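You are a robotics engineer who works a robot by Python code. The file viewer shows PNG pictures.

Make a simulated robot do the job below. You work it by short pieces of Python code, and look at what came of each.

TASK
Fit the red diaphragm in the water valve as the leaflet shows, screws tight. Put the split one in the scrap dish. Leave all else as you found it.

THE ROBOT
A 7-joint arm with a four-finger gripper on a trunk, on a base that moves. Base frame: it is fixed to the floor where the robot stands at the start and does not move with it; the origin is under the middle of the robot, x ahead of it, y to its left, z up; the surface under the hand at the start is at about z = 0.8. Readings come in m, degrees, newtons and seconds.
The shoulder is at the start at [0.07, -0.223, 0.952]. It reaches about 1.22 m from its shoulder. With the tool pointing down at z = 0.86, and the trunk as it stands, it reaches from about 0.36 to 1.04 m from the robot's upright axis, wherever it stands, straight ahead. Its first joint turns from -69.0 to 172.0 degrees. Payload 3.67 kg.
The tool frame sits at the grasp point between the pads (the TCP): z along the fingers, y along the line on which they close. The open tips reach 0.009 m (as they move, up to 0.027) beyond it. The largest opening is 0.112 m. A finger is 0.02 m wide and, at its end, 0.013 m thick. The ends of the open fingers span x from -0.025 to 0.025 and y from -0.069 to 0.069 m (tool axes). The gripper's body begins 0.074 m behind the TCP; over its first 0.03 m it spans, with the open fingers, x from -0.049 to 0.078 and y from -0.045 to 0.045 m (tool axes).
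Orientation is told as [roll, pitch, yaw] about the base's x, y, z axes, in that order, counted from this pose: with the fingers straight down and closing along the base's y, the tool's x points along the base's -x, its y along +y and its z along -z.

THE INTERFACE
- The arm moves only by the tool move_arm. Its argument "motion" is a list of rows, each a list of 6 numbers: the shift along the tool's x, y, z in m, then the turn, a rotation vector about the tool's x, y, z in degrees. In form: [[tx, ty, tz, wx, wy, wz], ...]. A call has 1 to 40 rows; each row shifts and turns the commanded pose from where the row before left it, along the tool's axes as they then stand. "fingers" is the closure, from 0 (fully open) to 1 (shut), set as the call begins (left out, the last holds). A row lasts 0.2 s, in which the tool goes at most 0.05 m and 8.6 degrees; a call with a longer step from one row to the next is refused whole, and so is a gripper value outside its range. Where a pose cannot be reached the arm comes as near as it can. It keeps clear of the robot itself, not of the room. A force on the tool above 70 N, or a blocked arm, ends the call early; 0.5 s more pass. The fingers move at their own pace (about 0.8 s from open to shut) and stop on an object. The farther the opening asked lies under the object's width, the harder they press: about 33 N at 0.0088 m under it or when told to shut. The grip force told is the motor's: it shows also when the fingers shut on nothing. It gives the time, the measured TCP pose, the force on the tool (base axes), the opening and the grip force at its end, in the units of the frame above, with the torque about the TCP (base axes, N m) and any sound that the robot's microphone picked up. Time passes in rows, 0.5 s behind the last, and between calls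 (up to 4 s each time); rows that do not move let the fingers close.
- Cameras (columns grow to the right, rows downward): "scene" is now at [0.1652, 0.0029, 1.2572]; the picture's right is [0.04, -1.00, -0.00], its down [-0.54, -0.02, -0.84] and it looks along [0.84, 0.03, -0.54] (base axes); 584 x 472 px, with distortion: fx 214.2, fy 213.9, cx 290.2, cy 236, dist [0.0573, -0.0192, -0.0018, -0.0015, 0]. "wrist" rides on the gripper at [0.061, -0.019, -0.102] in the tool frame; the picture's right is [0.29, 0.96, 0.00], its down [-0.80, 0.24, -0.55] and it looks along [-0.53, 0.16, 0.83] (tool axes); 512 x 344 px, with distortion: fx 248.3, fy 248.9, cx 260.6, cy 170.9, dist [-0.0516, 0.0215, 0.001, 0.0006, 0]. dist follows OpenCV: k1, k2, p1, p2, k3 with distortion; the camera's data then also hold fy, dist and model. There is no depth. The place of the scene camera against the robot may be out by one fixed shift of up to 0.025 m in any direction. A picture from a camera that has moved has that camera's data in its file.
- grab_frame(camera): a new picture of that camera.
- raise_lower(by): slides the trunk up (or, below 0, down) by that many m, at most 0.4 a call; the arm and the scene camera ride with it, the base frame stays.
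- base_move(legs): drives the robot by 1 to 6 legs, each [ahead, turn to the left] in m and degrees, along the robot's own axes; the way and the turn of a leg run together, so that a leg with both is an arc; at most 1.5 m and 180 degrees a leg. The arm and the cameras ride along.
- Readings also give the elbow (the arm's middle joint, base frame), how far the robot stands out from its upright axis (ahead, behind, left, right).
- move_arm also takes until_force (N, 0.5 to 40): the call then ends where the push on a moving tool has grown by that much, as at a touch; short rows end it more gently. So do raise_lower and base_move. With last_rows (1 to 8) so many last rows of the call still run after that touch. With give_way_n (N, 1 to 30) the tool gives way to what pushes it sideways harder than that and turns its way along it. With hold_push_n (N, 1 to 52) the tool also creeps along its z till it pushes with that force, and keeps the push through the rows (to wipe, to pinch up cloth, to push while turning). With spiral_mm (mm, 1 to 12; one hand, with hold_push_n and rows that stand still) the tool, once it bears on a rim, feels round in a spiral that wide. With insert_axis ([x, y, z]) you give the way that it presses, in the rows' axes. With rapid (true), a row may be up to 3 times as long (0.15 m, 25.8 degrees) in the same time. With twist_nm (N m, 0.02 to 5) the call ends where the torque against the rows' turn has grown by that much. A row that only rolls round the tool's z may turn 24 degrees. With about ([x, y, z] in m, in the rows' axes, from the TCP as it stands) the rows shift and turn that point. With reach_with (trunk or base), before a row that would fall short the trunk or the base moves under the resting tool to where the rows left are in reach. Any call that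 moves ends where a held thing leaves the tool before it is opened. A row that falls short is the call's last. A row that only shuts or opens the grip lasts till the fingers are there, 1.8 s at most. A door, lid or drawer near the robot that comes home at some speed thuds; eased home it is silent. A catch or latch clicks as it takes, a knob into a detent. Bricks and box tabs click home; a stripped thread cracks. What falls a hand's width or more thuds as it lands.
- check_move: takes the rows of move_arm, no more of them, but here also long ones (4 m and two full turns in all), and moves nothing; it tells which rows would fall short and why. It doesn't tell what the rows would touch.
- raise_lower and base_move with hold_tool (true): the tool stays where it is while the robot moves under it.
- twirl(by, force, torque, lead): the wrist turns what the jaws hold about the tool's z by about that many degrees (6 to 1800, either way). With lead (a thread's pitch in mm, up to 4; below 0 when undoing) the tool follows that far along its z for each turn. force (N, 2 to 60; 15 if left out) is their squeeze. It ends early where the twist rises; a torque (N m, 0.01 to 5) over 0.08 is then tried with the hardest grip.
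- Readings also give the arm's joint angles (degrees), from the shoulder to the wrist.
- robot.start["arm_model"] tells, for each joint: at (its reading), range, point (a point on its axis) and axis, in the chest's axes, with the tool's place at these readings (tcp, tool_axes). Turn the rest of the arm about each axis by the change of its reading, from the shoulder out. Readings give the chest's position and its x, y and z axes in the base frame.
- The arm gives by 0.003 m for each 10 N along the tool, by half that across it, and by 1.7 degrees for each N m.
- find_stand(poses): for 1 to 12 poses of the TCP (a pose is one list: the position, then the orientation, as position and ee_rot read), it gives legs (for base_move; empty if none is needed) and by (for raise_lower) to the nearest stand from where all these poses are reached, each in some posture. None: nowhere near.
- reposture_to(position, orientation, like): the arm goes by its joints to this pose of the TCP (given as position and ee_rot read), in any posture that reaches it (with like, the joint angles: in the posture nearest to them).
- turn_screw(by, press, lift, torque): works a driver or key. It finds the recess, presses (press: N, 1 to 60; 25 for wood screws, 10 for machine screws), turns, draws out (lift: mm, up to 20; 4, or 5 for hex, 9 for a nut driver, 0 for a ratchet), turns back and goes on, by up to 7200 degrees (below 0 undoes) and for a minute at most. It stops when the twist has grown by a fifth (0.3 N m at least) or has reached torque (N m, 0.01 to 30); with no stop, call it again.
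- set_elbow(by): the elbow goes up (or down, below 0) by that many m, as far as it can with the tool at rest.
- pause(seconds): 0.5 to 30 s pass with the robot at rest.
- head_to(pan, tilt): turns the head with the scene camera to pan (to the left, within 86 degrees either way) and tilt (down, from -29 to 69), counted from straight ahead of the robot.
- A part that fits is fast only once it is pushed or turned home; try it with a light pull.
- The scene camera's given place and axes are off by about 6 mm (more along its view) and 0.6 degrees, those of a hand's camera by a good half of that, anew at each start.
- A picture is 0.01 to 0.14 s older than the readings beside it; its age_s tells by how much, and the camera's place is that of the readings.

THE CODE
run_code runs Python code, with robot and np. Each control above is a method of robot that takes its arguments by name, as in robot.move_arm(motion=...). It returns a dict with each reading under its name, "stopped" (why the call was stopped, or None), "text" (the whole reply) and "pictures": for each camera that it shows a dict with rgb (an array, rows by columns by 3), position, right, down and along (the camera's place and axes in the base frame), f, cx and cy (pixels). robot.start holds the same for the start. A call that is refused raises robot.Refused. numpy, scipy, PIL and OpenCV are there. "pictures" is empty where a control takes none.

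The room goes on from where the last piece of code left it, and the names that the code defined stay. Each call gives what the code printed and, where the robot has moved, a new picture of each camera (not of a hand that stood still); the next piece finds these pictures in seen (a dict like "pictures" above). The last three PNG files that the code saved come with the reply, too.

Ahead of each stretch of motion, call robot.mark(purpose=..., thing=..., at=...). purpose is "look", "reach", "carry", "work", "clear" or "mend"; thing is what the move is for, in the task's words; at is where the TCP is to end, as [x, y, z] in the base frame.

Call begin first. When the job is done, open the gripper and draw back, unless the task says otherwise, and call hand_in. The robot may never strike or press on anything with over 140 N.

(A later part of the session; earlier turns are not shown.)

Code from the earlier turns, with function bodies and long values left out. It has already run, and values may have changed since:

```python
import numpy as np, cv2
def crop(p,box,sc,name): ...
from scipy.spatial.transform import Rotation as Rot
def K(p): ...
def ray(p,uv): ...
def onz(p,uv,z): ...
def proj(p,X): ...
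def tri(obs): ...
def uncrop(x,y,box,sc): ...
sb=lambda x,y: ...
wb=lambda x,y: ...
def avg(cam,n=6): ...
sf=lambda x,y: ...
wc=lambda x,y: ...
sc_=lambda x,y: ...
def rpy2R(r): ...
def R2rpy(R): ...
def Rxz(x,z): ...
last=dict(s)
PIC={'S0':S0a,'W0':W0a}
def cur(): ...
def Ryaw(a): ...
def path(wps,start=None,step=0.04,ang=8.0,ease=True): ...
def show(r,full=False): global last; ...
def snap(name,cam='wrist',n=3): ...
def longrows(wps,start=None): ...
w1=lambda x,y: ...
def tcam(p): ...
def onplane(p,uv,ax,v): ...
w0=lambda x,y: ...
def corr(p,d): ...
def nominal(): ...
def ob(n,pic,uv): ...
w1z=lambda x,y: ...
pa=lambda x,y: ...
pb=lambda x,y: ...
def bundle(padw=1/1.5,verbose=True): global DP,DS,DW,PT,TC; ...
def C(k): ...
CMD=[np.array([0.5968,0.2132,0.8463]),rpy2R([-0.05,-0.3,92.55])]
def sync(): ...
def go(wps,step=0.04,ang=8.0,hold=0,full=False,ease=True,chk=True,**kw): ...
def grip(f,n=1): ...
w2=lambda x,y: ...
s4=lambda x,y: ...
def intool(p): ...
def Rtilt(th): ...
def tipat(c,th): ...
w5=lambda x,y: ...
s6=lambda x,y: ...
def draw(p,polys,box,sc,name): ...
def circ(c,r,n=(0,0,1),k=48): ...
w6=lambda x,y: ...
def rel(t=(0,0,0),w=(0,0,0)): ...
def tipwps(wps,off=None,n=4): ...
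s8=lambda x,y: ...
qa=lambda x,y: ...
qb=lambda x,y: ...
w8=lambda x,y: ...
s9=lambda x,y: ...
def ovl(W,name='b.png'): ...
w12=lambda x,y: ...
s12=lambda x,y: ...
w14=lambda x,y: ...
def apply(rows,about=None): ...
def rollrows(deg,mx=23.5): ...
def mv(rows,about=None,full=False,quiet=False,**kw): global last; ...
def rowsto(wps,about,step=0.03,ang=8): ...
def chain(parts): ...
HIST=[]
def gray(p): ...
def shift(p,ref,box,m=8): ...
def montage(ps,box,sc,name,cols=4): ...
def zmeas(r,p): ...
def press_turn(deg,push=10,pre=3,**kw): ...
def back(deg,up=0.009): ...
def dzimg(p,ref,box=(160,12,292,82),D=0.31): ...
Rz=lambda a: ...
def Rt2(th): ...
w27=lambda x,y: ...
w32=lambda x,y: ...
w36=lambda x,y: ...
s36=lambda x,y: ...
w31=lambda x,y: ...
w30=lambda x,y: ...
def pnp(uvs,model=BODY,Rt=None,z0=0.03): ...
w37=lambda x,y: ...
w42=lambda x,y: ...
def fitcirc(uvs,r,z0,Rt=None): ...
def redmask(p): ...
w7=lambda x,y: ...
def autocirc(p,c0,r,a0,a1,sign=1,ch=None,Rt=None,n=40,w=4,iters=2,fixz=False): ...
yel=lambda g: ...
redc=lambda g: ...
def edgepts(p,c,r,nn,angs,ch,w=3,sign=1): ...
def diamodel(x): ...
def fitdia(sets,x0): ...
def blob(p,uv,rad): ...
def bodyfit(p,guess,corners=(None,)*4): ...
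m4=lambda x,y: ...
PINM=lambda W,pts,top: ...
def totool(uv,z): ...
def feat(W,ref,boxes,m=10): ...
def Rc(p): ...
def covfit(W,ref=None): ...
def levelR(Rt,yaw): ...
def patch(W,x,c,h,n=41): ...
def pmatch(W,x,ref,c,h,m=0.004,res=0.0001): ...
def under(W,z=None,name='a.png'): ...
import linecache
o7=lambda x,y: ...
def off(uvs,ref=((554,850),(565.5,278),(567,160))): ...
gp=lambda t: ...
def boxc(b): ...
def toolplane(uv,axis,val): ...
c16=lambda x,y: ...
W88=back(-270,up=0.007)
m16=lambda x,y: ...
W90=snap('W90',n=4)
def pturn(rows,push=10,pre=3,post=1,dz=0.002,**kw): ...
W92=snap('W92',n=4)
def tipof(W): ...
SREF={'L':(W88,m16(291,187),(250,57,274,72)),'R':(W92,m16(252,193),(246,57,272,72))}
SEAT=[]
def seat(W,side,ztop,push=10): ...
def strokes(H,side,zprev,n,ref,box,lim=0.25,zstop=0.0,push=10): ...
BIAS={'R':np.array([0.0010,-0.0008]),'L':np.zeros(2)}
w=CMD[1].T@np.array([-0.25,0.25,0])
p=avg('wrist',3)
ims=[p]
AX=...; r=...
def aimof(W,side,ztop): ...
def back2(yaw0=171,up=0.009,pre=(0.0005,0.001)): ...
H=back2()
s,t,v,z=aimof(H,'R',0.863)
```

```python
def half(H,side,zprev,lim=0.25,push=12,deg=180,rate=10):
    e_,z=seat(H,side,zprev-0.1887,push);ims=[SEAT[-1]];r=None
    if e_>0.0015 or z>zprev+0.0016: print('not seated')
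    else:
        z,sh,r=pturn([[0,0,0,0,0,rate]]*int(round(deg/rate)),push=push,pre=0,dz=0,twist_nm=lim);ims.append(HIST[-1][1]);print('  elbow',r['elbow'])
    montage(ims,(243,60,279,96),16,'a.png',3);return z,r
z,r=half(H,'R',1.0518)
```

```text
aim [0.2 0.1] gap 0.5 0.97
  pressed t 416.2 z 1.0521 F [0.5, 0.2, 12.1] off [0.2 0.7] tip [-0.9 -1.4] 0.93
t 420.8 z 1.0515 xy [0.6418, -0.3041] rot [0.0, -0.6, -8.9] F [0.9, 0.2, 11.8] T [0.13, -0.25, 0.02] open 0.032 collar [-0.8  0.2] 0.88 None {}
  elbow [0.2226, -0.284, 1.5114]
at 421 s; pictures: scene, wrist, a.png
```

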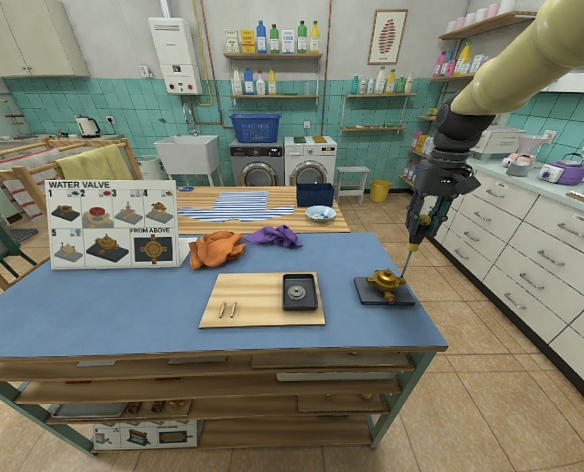

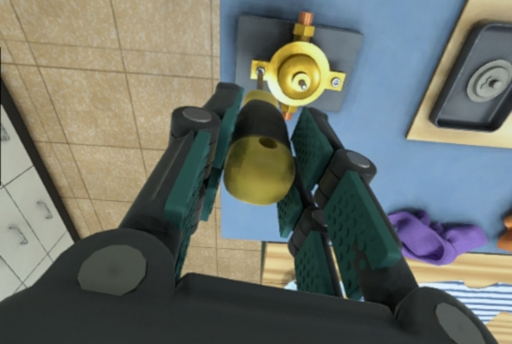

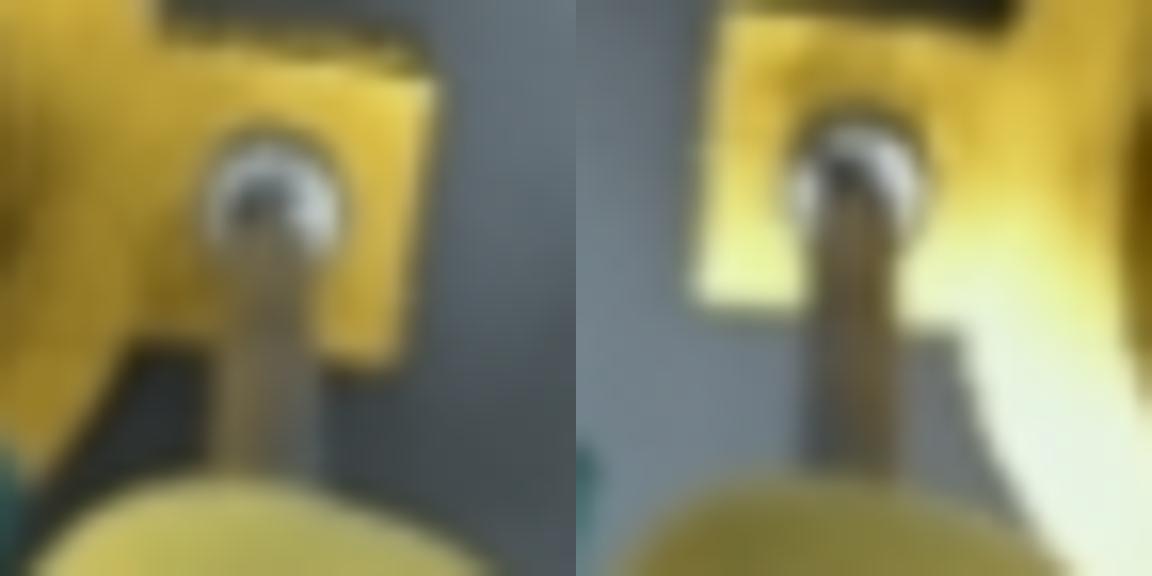

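```python
for i in range(2):
    H=back2(up=0.0105,pre=(0.0,0.0008))
    z,r=half(H,'R',z)
    if r is None or r['stopped'] or abs(r['torque'][2])>0.1: break
if r: print(r['text'])
```

```text
back [0.3, 0.1, 170.9] elbow [0.2478, -0.5696, 1.3664] None
  aim [ 0.9 -0.4] gap 2.1 0.96
  pressed t 425.0 z 1.0520 F [0.5, -0.9, 11.3] off [0.1 0.4] tip [-0.5 -1.2] 0.93
t 429.5 z 1.0508 xy [0.6401, -0.304] rot [0.3, -0.5, -9.0] F [0.5, 1.4, 11.8] T [0.08, -0.21, 0.05] open 0.032 collar [-0.7  0.3] 0.87 None {}
  elbow [0.2286, -0.272, 1.5171]
  back [0.3, 0.1, 171.2] elbow [0.2503, -0.5641, 1.3745] None
  aim [0.4 0.9] gap 3.2 0.95
  pressed t 433.9 z 1.0512 F [-0.1, 0.5, 10.1] off [-0.1  0.5] tip [-0.8 -1.1] 0.93
t 437.0 z 1.0509 xy [0.6422, -0.3053] rot [0.2, -0.9, 65.0] F [1.4, 0.0, 0.7] T [0.05, 0.04, -0.01] open 0.032 collar [3.8 2.3] 0.78 stopped in row 13: the torque grew by the amount asked; the commanded pose is now the measured one {}
  elbow [0.222, -0.4203, 1.4792]
t: 437.0
position: [0.6422, -0.3053, 1.0505]
ee_rot: [0.2, -0.9, 65.0]
ft_force: [1.4, 0.0, 0.7]
torque: [0.05, 0.04, -0.01]
opening: 0.032
gripper_force: 32.7
joint angles: [166.1, 22.7, 8.0, 110.6, -26.7, -60.3, -48.3]
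elbow: [0.222, -0.4203, 1.4792]
joints allow a turn about the tool's z of: [150.0, -150.0]
trunk travel left (down, up): [-0.469, 0.371]
robot x, y, heading: [-0.0005, -0.0013, -0.3]
stands out: [0.703, 0.28, 0.3, 0.503]
chest position: [0.0012, -0.0027, 1.0217]
chest axes: [[1.0, 0.0, -0.0001], [0.0, 1.0, 0.0017], [0.0001, -0.0017, 1.0]]
head pan, tilt: [2.2, 32.9]
stops so far: 1
stopped in row 13: the torque grew by the amount asked; the commanded pose is now the measured one
at 437 s; pictures: scene, wrist, a.png
```

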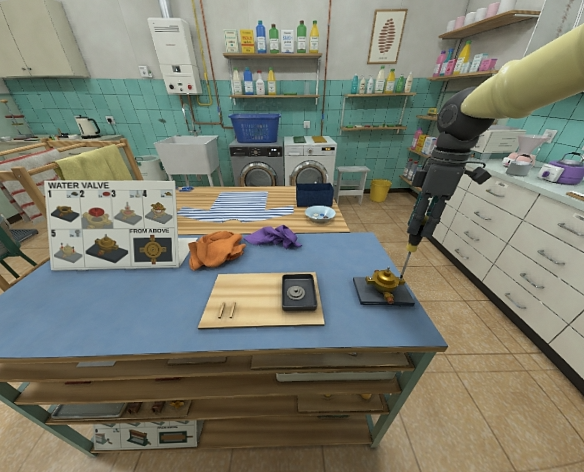

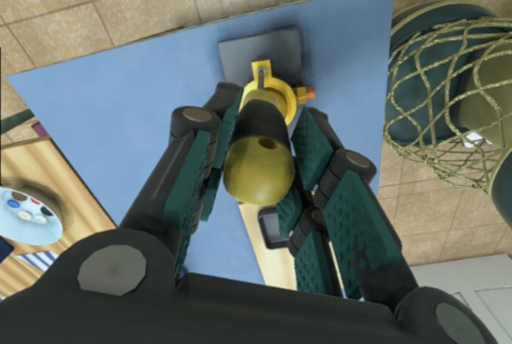

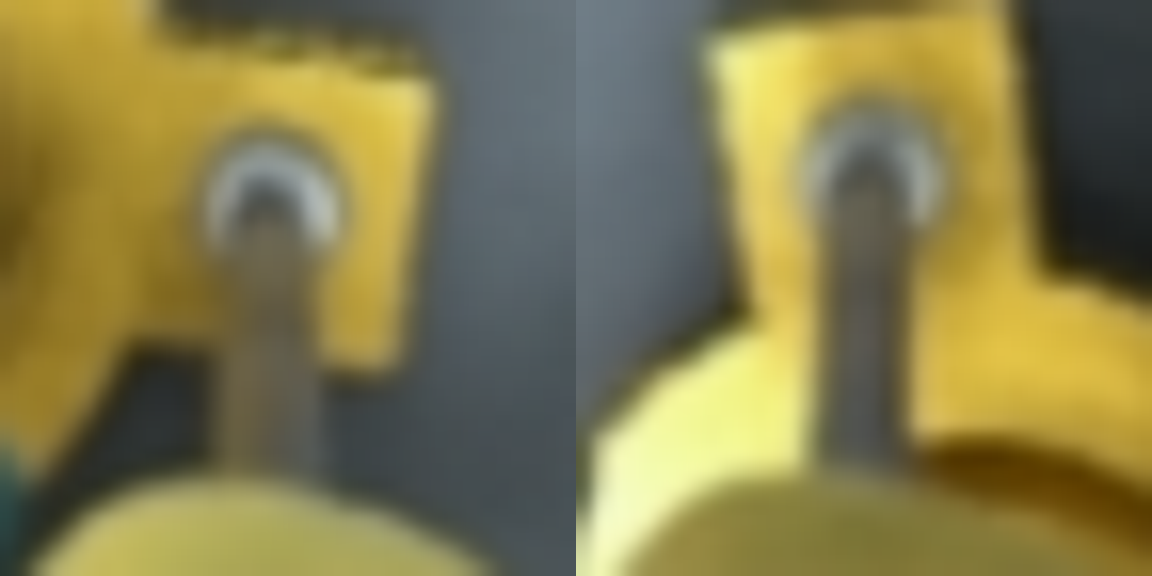

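```python
sync()
w=Rot.from_matrix(CMD[1].T@Ryaw(65)).as_rotvec(degrees=True);print(w)
r=mv([[0,0,0.002,0.7*w[0],0.7*w[1],0]]+[[0]*6]*2,about=[0,0,0.191],hold_push_n=18,quiet=True)
print(r['position'],r['ee_rot'],r['ft_force'],r['torque'])
CMD[0][2]=r['position'][2]-0.0003*r['ft_force'][2]-0.0005;CMD[1]=Ryaw(65)
PT0=avg('wrist',3)
r=mv([[0,0,0,0,0,2.5]]*24,hold_push_n=18,twist_nm=0.4,full=True)
PT1=avg('wrist',3)
montage([PT0,PT1],(220,55,300,215),7,'a.png',3)
```

```text
[0.19999589 0.89999909 0.0015708 ]
[0.6442, -0.3016, 1.0497] [0.0, -0.1, 65.0] [-1.4, 1.9, 17.9] [0.05, 0.2, 0.01]
t: 439.9
position: [0.6442, -0.3025, 1.0501]
ee_rot: [0.1, -0.2, 54.2]
ft_force: [-0.1, 0.4, -0.6]
torque: [0.07, 0.14, 0.0]
opening: 0.032
gripper_force: 32.5
joint angles: [166.1, 19.4, 6.0, 110.4, -23.5, -59.1, -40.3]
elbow: [0.2259, -0.3946, 1.4905]
joints allow a turn about the tool's z of: [140.0, -160.0]
trunk travel left (down, up): [-0.469, 0.371]
robot x, y, heading: [-0.0005, -0.0013, -0.3]
stands out: [0.704, 0.28, 0.3, 0.471]
chest position: [0.0006, -0.0022, 1.0218]
chest axes: [[1.0, 0.0, -0.0001], [0.0, 1.0, 0.0007], [0.0001, -0.0007, 1.0]]
head pan, tilt: [2.2, 32.9]
stops so far: 1
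stopped in row 5: the torque grew by the amount asked; the commanded pose is now the measured one
  err mm [1.5 0.7 6.3] deg [ 0.2 -0.1 49.2]
at 440 s; pictures: scene, wrist, a.png
```

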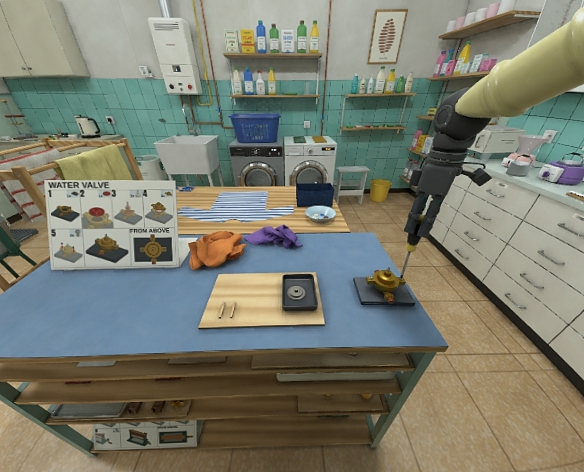

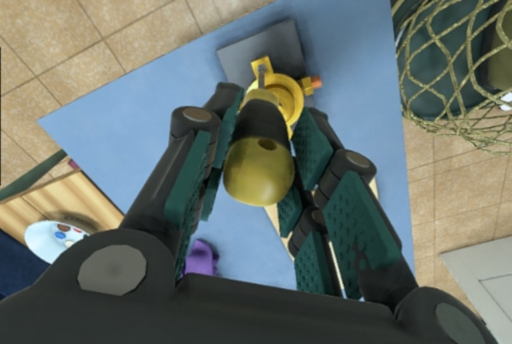

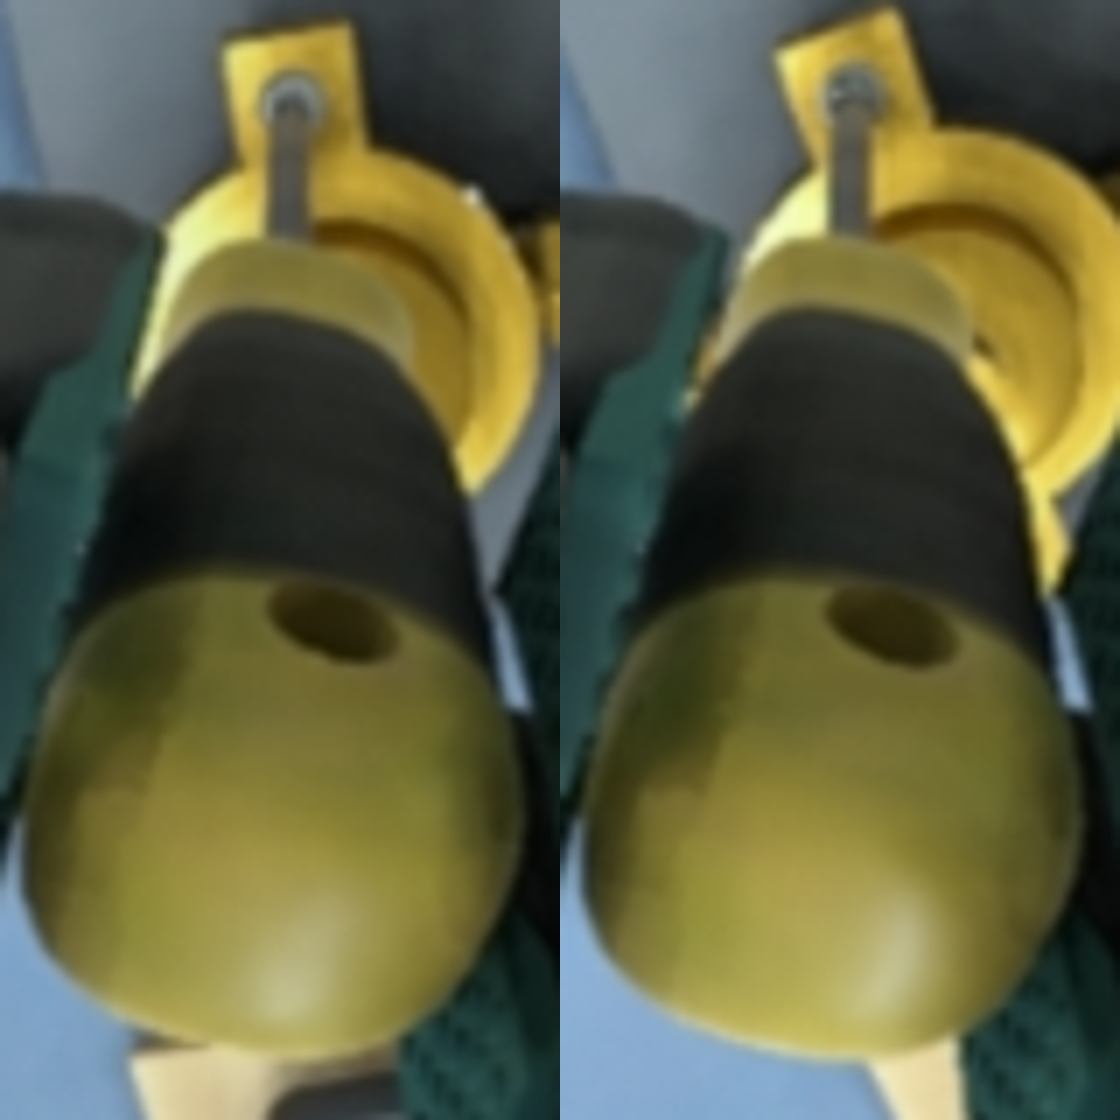

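```python
sync();p0=CMD[0].copy()
AX=np.array([0.6415,-0.2180]);aim=AX-(Ryaw(165)@np.array([0.002,0,0]))[:2]
robot.mark(purpose='carry',thing='screwdriver to the left screw',at=[0.641,-0.219,1.058])
rows=chain([('to',[(p0+[0,0,0.012],None),([0.632,-0.293,1.079],Ryaw(66)),([0.620,-0.262,1.083],Ryaw(80)),([0.630,-0.231,1.079],Ryaw(94)),([*aim,1.066],Ryaw(105))],0.025),('roll',-60),('to',[([*aim,1.058],Ryaw(165))],0.005),('hold',1)])
t=robot.check_move(motion=rows)['text'];print(len(rows),t)
if 'every' in t: r=mv(rows)
H=avg('wrist',4);H['tcp'],H['Rt']=cur();s,t,v,z=aimof(H,'L',0.863);print(s.round(4),t.round(4),(s-t).round(4),v,z)
montage([W88,H],(243,60,279,96),16,'a.png',3);ovl(H,'b.png')
```

```text
16 every row is in reach
{'t': 443.3, 'position': [0.6378, -0.2161, 1.0569], 'ee_rot': [-0.3, 0.2, 164.8], 'ft_force': [-0.1, 0.7, -0.5], 'torque': [0.02, -0.02, -0.02], 'opening': 0.032, 'gripper_force': 32.6, 'joint angles': [155.3, 36.1, 34.7, 111.5, -45.5, -71.9, -122.2], 'elbow': [0.2782, -0.5124, 1.4026]} {'stopped': None, "joints allow a turn about the tool's z of": [230.0, -60.0], 'stops so far': 1}
  err mm [-1.8  1.4 -1.1] deg [ 0.2 -0.3 -0.2]
[0.0014 0.0022] [ 0.0028 -0.0004] [-0.0013  0.0026] 0.9042500853538513 1.0572794326224844
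at 443 s; pictures: scene, wrist, a.png, b.png
```

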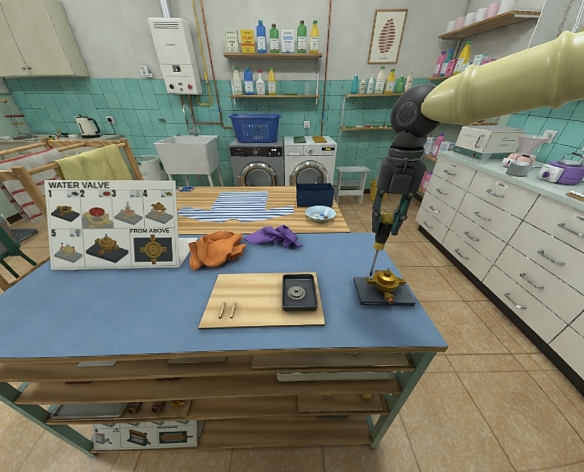

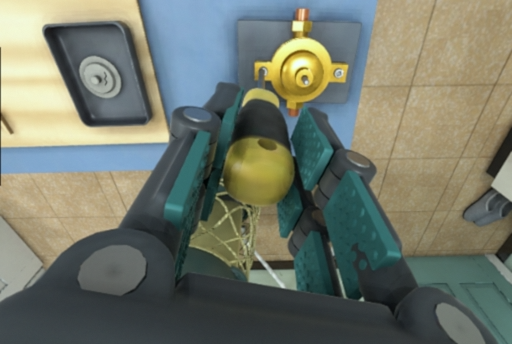

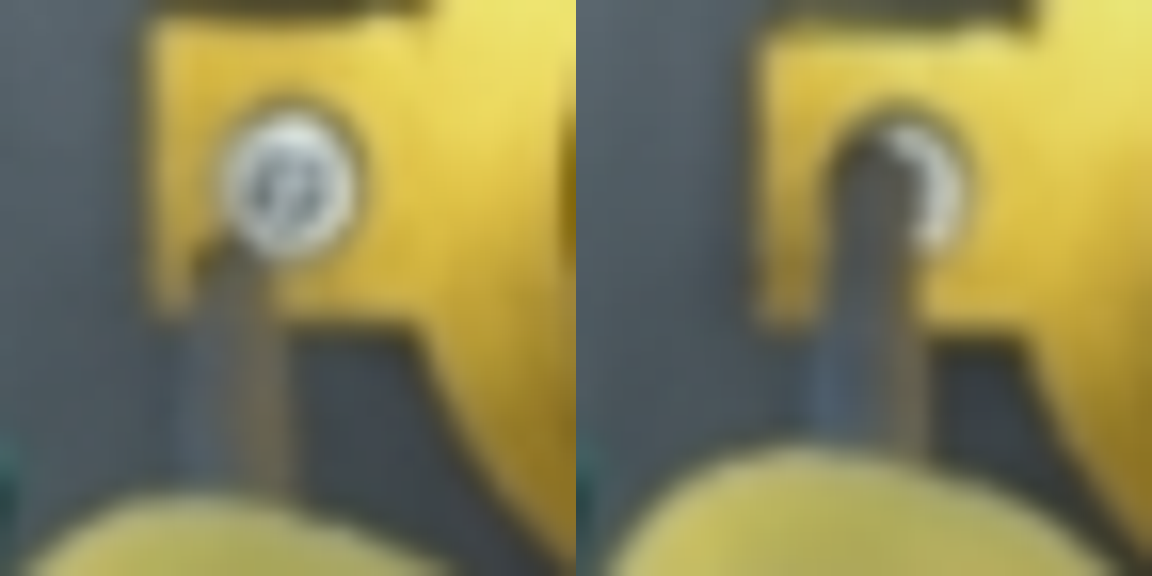

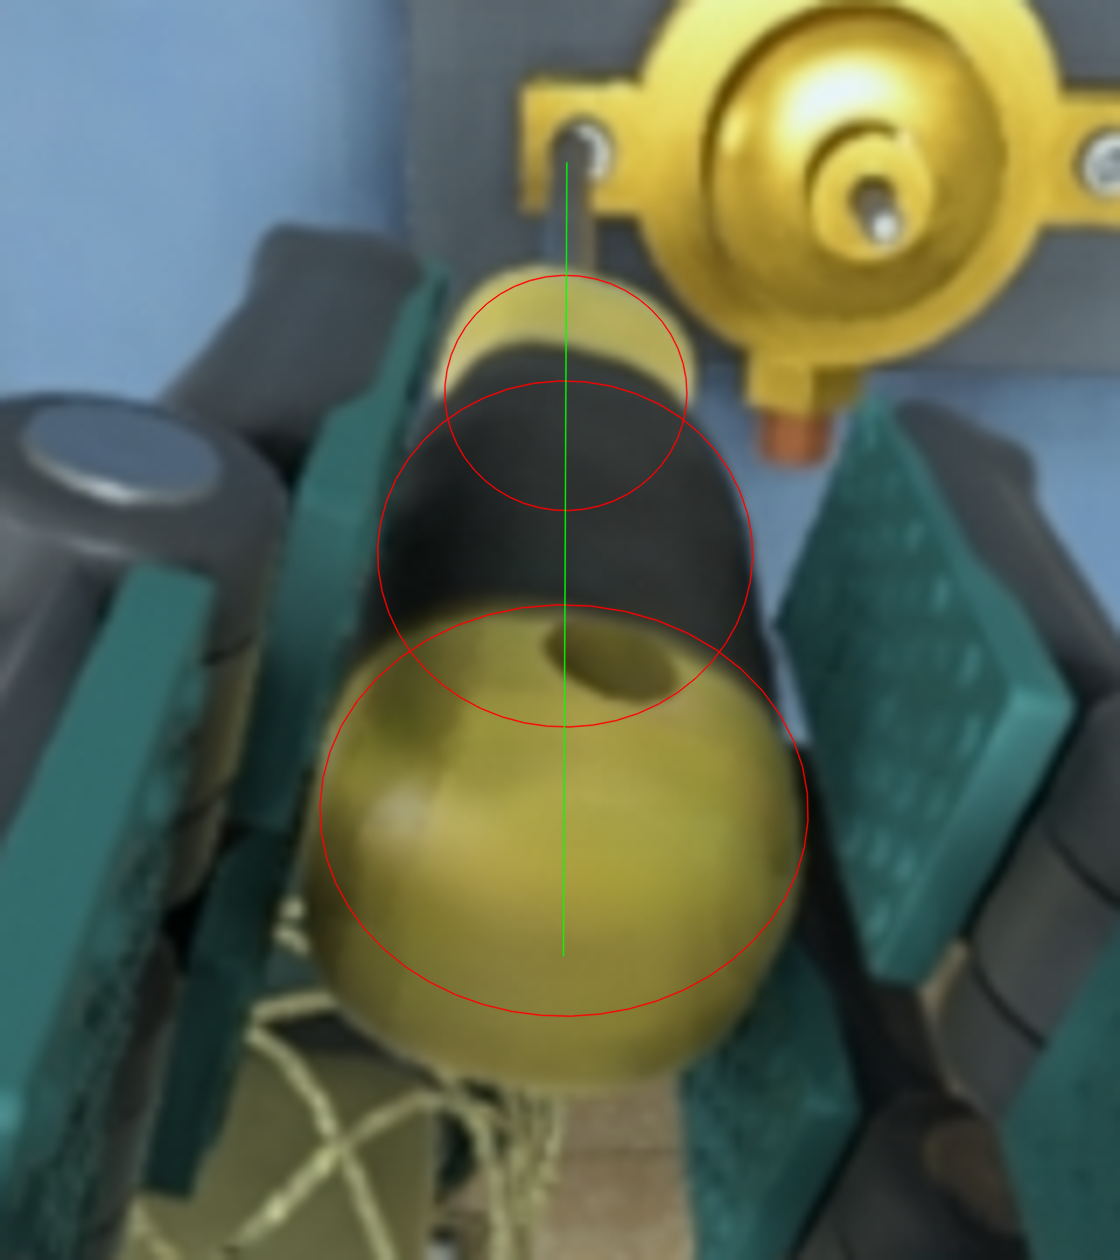

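```python
robot.mark(purpose='work',thing='left screw of the water valve',at=[0.641,-0.219,1.050])
r=mv([[-0.0017,0.0026,0.0008,0,0,0],[0]*6],quiet=True)
H=avg('wrist',4);H['tcp'],H['Rt']=cur();s,t,v,z=aimof(H,'L',0.863);print(s.round(4),t.round(4),(s-t).round(4),v,z,r['ee_rot'])
e_,z=seat(H,'L',0.863,12)
montage([H,SEAT[-1],W90],(243,60,279,96),16,'a.png',3)
```

```text
[0.0027 0.    ] [ 0.0028 -0.0004] [-0.0001  0.0005] 0.9383335709571838 1.0572269953654982 [-0.3, 0.3, 164.8]
  aim [-0.1  0.5] gap 3.2 0.94
  pressed t 445.0 z 1.0514 F [-0.8, -1.0, 12.5] off [1.9 0.2] tip [ 2.4 -0.7] 0.95
at 445 s; pictures: scene, wrist, a.png
```

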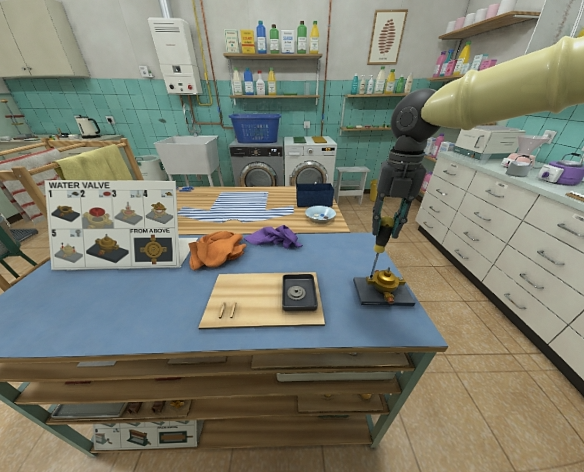

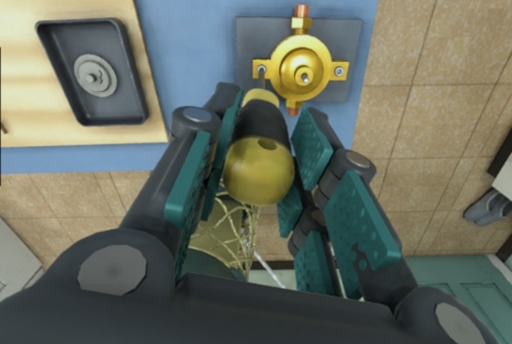

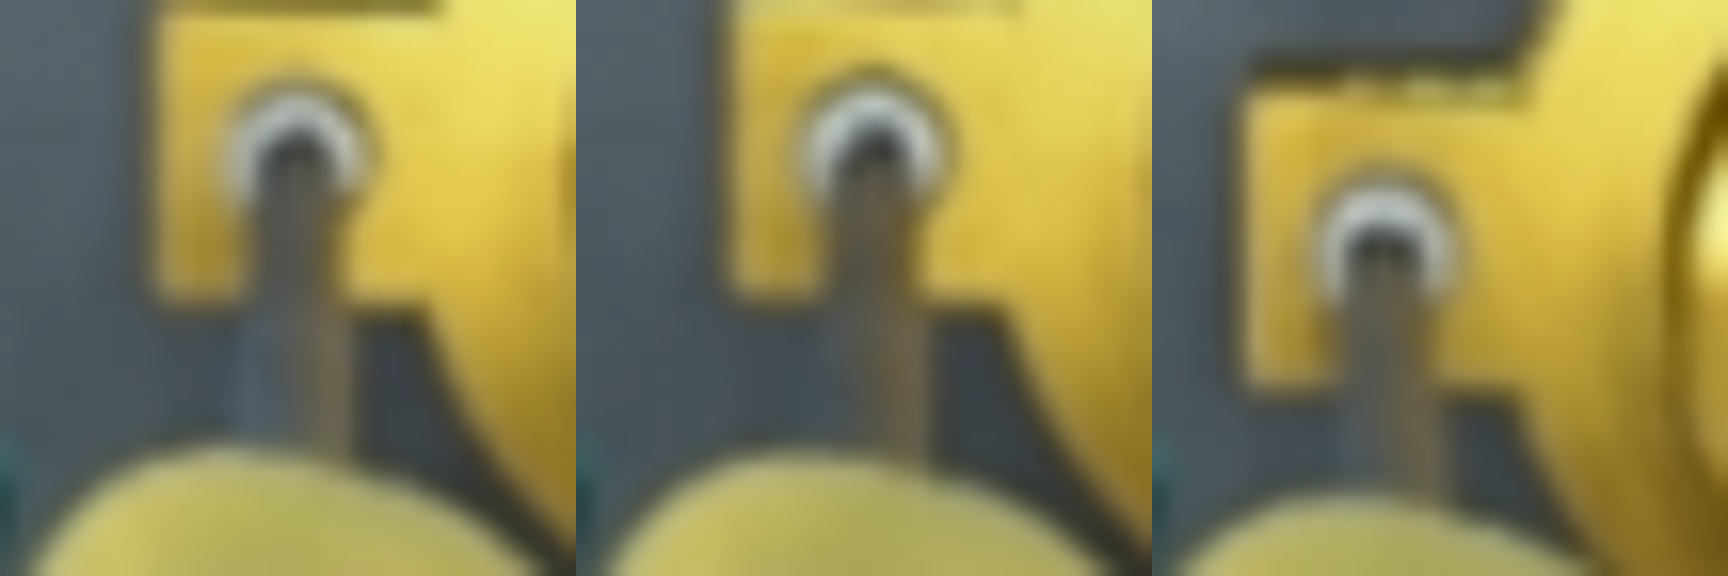

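```python
s=totool(m16(300,152),0.1885);print(s.round(4))
AX=CMD[0][:2]+(CMD[1]@np.array([s[0],s[1],0]))[:2];print(AX)
BIAS['L']=np.array([0.0008,0.0002])
z,sh,r=pturn([[0,0,0,0,0,10]]*18,push=12,pre=0,dz=0,twist_nm=0.25);print(r['elbow'])
for i in range(1):
    if r is None or r['stopped'] or abs(r['torque'][2])>0.1: break
    H=back2(yaw0=165,up=0.0105,pre=(0.0,0.0008))
    z,r=half(H,'L',z)
```

```text
[ 0.0047 -0.0005  0.1885]
[ 0.64167502 -0.22070739]
t 449.3 z 1.0516 xy [0.6425, -0.2197] rot [-0.1, -0.5, -14.7] F [1.1, 0.3, 12.1] T [-0.06, -0.14, -0.01] open 0.032 collar [ 1.  -0.2] 0.97 None {}
[0.2283, -0.1935, 1.5186]
  back [-0.2, 0.1, 164.9] elbow [0.2779, -0.5118, 1.4046] None
  aim [-4.6 -0.1] gap 2.6 0.88
  pressed t 453.9 z 1.0509 F [-0.4, -0.3, 13.0] off [ 1.1 -0. ] tip [ 1.1 -0.6] 0.94
t 456.9 z 1.0501 xy [0.6418, -0.2198] rot [0.1, -0.9, 65.9] F [0.1, -0.2, -1.2] T [0.05, -0.04, 0.0] open 0.032 collar [ 1.2 -0.2] 0.97 stopped in row 12: the torque grew by the amount asked; the commanded pose is now the measured one {}
  elbow [0.2363, -0.3634, 1.4927]
at 457 s; pictures: scene, wrist, a.png
```

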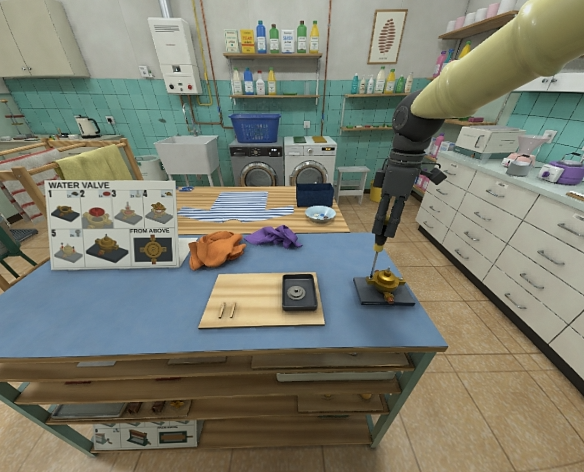

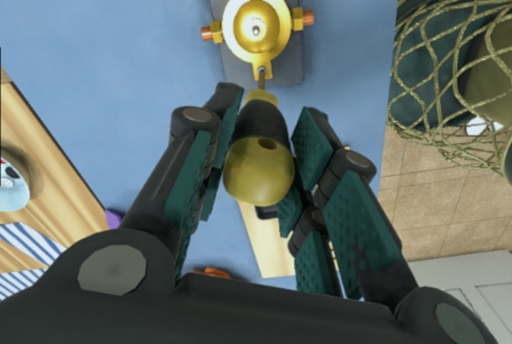

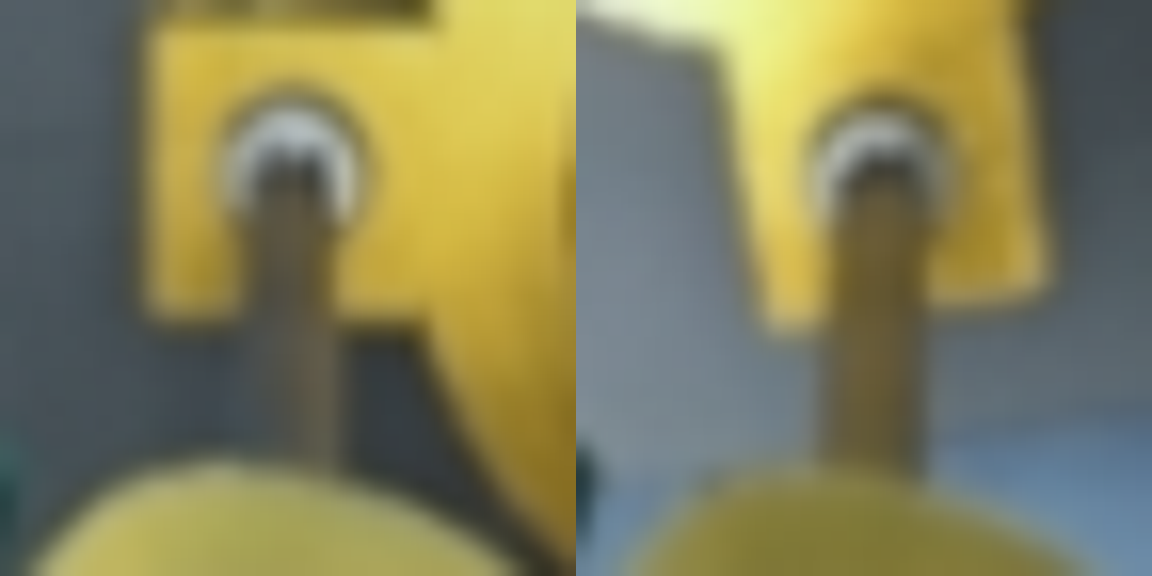

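```python
sync();y0=last['ee_rot'][2]
w=Rot.from_matrix(CMD[1].T@Ryaw(y0)).as_rotvec(degrees=True);print(w)
r=mv([[0,0,0.002,0.4*w[0],0.4*w[1],0]]+[[0]*6]*2,about=[0,0,0.191],hold_push_n=18,quiet=True)
print(r['position'],r['ee_rot'],r['ft_force'],r['torque'])
CMD[0][2]=r['position'][2]-0.0003*r['ft_force'][2]-0.0005;CMD[1]=Ryaw(y0)
PT2=avg('wrist',3)
r=mv([[0,0,0,0,0,2.5]]*24,hold_push_n=18,twist_nm=0.4,full=True)
PT3=avg('wrist',3)
montage([PT2,PT3],(220,55,300,215),7,'a.png',3)
```

```text
[9.99979438e-02 8.99999772e-01 7.85398163e-04]
[0.6444, -0.2166, 1.0502] [0.1, -0.1, 65.8] [-1.1, 0.6, 16.6] [0.01, 0.07, -0.03]
t: 460.8
position: [0.6447, -0.2164, 1.0501]
ee_rot: [0.0, -0.4, 51.6]
ft_force: [-0.1, 0.5, 0.2]
torque: [0.02, -0.05, 0.04]
opening: 0.032
gripper_force: 32.7
joint angles: [165.2, 12.3, 10.2, 111.4, -17.0, -56.7, -35.1]
elbow: [0.2361, -0.3276, 1.504]
joints allow a turn about the tool's z of: [110.0, -170.0]
trunk travel left (down, up): [-0.469, 0.371]
robot x, y, heading: [-0.0005, -0.0013, -0.3]
stands out: [0.705, 0.28, 0.3, 0.401]
chest position: [-0.0003, -0.0008, 1.0204]
chest axes: [[1.0, 0.0, 0.0001], [0.0, 1.0, -0.0001], [-0.0001, 0.0001, 1.0]]
head pan, tilt: [2.2, 32.9]
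stops so far: 1
stopped in row 7: the torque grew by the amount asked; the commanded pose is now the measured one
  err mm [2.5 2.2 5.4] deg [ 0.2 -0.4 45.7]
at 461 s; pictures: scene, wrist, a.png
```

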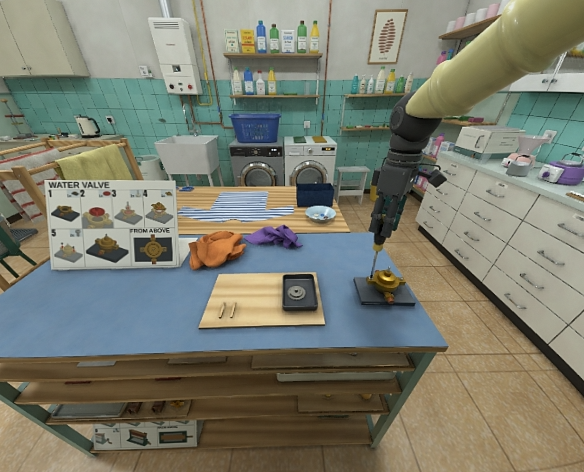

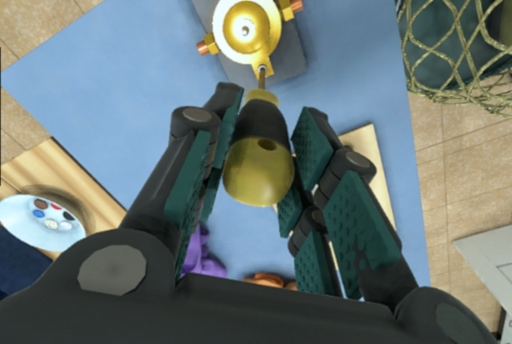

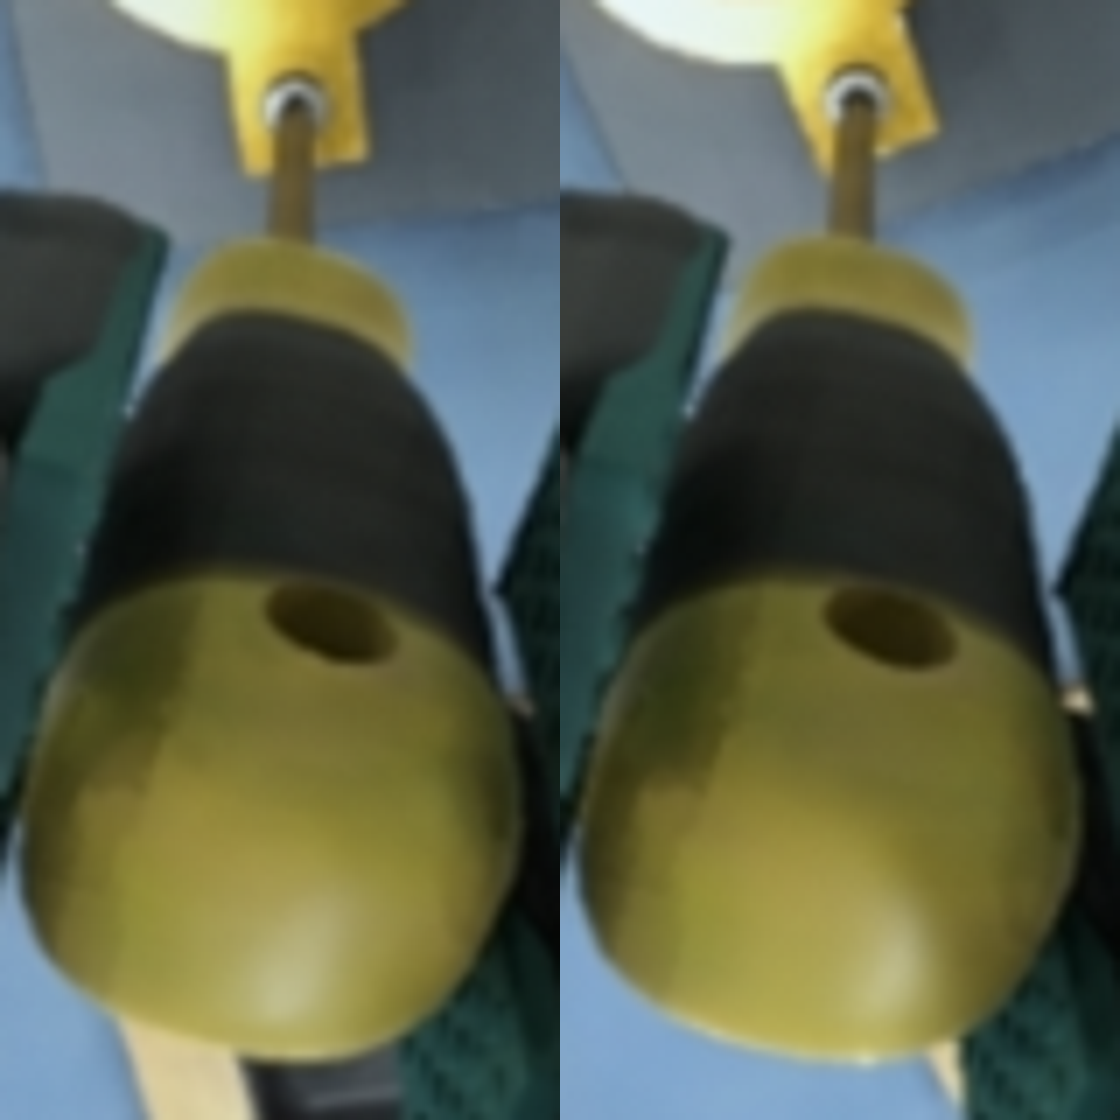

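```python
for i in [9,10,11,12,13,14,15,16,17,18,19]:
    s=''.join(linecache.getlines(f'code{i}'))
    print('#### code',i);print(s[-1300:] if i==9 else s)
for k in ['W1','W2','W3','W4','W5']: print(k,PIC[k]['tcp'],R2rpy(PIC[k]['Rt']),PIC[k]['opening'])
montage([PIC[k] for k in ['W1','W2','W3','W4']],(0,0,512,344),1,'a.png',2)
crop(PIC['S0'],(180,240,340,320),8,'b.png')
```

```text
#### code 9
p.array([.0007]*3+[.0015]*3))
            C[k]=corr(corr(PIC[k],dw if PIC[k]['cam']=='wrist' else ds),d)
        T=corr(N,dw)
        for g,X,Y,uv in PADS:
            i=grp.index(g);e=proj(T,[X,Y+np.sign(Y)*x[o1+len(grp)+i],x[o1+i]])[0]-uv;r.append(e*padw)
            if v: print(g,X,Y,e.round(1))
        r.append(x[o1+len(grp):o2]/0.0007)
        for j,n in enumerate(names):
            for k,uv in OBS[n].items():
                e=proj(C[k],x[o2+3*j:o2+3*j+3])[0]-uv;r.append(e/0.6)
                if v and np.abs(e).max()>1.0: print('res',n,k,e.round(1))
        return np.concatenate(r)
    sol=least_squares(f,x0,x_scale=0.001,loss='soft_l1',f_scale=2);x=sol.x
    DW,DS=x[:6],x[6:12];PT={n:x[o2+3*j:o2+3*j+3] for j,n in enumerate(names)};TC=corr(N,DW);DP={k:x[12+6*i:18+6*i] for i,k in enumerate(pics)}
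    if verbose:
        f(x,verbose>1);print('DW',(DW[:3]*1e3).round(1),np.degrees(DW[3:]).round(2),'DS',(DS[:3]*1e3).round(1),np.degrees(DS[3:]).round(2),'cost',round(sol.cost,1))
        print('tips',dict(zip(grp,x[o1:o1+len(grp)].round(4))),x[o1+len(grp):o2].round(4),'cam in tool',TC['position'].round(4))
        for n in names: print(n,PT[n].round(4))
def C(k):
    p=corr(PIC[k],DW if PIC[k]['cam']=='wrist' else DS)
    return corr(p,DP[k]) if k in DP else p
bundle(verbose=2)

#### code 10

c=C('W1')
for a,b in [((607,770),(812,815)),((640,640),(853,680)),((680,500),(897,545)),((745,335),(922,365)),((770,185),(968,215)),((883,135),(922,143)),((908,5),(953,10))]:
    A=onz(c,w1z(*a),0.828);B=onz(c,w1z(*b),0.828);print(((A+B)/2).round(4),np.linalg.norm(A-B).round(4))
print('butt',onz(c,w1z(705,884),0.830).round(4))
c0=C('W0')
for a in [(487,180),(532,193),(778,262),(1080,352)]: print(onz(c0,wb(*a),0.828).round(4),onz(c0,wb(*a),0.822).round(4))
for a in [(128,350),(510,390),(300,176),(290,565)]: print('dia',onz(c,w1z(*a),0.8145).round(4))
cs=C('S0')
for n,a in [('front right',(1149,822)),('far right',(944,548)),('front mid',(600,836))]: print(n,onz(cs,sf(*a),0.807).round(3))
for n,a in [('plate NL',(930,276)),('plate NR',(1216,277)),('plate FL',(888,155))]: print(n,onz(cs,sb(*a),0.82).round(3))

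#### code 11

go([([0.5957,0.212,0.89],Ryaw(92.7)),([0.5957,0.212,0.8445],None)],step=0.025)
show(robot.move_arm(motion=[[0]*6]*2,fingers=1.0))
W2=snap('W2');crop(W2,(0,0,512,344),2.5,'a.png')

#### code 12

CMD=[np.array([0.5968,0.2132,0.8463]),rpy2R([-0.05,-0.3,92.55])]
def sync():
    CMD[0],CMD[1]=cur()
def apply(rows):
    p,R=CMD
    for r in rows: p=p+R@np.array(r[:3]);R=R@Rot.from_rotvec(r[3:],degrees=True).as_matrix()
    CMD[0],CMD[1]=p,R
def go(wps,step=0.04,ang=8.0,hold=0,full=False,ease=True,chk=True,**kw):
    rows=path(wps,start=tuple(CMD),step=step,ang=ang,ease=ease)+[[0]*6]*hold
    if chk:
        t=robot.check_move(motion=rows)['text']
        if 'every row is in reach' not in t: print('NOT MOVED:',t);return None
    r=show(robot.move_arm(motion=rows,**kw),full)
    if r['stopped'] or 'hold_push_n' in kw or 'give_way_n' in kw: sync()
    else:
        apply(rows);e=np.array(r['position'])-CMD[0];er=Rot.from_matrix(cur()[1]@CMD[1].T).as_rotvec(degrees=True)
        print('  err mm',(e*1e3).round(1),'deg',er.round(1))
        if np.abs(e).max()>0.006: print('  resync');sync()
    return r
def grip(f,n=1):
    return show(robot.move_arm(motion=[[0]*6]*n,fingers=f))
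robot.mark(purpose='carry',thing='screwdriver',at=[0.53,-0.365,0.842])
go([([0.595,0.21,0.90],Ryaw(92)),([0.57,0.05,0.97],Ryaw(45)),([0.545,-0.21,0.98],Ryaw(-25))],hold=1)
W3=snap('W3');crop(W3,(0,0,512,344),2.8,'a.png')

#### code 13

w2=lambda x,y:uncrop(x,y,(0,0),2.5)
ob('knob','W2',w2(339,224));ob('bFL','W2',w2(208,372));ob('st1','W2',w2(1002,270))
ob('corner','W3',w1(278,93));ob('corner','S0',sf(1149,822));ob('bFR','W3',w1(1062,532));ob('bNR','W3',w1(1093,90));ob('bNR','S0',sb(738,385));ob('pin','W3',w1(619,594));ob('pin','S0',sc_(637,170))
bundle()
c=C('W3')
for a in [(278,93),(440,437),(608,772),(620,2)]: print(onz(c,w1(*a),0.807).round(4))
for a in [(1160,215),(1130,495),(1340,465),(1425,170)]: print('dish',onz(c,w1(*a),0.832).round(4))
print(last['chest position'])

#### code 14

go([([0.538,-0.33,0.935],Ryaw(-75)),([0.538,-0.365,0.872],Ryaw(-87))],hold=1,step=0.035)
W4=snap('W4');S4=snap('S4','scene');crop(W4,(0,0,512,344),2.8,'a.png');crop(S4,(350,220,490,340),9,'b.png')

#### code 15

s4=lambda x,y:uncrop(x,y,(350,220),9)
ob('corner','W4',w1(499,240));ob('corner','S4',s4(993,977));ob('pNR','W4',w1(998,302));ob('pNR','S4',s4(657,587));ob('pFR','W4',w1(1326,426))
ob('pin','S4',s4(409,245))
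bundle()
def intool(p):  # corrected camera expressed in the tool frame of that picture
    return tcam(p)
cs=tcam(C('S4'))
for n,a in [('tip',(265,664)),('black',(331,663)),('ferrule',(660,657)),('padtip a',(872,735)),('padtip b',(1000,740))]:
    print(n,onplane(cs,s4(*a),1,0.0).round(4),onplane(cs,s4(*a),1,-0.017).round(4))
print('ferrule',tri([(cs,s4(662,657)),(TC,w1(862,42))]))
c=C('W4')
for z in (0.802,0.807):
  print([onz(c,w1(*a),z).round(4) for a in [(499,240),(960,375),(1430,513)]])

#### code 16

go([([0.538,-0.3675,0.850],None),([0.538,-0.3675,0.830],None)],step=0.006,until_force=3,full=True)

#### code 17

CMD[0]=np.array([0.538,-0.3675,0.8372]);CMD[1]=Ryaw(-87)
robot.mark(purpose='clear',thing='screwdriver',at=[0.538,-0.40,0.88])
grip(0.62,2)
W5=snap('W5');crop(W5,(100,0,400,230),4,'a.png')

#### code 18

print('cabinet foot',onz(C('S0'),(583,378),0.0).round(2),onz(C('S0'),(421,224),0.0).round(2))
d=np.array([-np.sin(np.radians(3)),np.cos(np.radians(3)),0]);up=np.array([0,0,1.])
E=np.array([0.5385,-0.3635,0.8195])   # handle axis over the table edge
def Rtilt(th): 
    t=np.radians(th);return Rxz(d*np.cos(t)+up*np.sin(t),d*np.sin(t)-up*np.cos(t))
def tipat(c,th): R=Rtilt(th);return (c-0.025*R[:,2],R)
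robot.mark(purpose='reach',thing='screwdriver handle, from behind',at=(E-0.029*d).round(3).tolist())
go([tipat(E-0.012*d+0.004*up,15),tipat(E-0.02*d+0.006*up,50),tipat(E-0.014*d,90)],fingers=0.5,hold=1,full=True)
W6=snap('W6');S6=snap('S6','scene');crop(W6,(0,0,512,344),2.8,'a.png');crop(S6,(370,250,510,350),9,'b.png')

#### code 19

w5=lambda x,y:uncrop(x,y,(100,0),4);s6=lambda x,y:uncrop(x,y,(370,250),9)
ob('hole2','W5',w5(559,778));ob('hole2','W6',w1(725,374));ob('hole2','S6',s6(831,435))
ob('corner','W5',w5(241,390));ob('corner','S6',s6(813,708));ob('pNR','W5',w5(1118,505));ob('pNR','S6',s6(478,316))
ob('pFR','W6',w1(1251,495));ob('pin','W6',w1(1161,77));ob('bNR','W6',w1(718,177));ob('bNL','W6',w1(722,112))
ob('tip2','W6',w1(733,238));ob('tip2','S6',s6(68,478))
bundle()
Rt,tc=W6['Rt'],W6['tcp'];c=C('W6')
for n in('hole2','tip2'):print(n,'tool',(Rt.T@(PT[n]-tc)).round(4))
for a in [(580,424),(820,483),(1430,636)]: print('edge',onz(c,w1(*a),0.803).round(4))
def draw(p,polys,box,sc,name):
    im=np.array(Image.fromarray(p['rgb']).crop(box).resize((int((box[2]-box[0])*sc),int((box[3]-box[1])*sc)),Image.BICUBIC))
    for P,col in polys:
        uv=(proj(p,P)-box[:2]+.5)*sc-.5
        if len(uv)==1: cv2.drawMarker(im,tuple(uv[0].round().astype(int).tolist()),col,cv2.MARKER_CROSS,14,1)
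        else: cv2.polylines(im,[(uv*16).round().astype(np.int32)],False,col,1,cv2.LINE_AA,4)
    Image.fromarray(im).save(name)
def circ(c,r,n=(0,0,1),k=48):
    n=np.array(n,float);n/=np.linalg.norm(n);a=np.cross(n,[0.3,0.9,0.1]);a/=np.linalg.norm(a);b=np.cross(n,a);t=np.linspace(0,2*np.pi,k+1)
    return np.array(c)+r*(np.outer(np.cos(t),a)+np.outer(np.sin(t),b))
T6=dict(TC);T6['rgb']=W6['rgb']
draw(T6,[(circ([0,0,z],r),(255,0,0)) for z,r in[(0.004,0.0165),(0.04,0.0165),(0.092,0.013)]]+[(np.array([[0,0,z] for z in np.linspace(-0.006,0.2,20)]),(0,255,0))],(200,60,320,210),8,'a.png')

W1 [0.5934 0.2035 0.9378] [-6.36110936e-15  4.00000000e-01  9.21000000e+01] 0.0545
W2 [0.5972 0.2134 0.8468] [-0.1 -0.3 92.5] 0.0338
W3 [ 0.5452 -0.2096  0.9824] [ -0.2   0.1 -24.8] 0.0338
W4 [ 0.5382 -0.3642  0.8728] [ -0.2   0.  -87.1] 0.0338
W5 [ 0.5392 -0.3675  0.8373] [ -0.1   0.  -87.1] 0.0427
at 461 s; pictures: a.png, b.png
```

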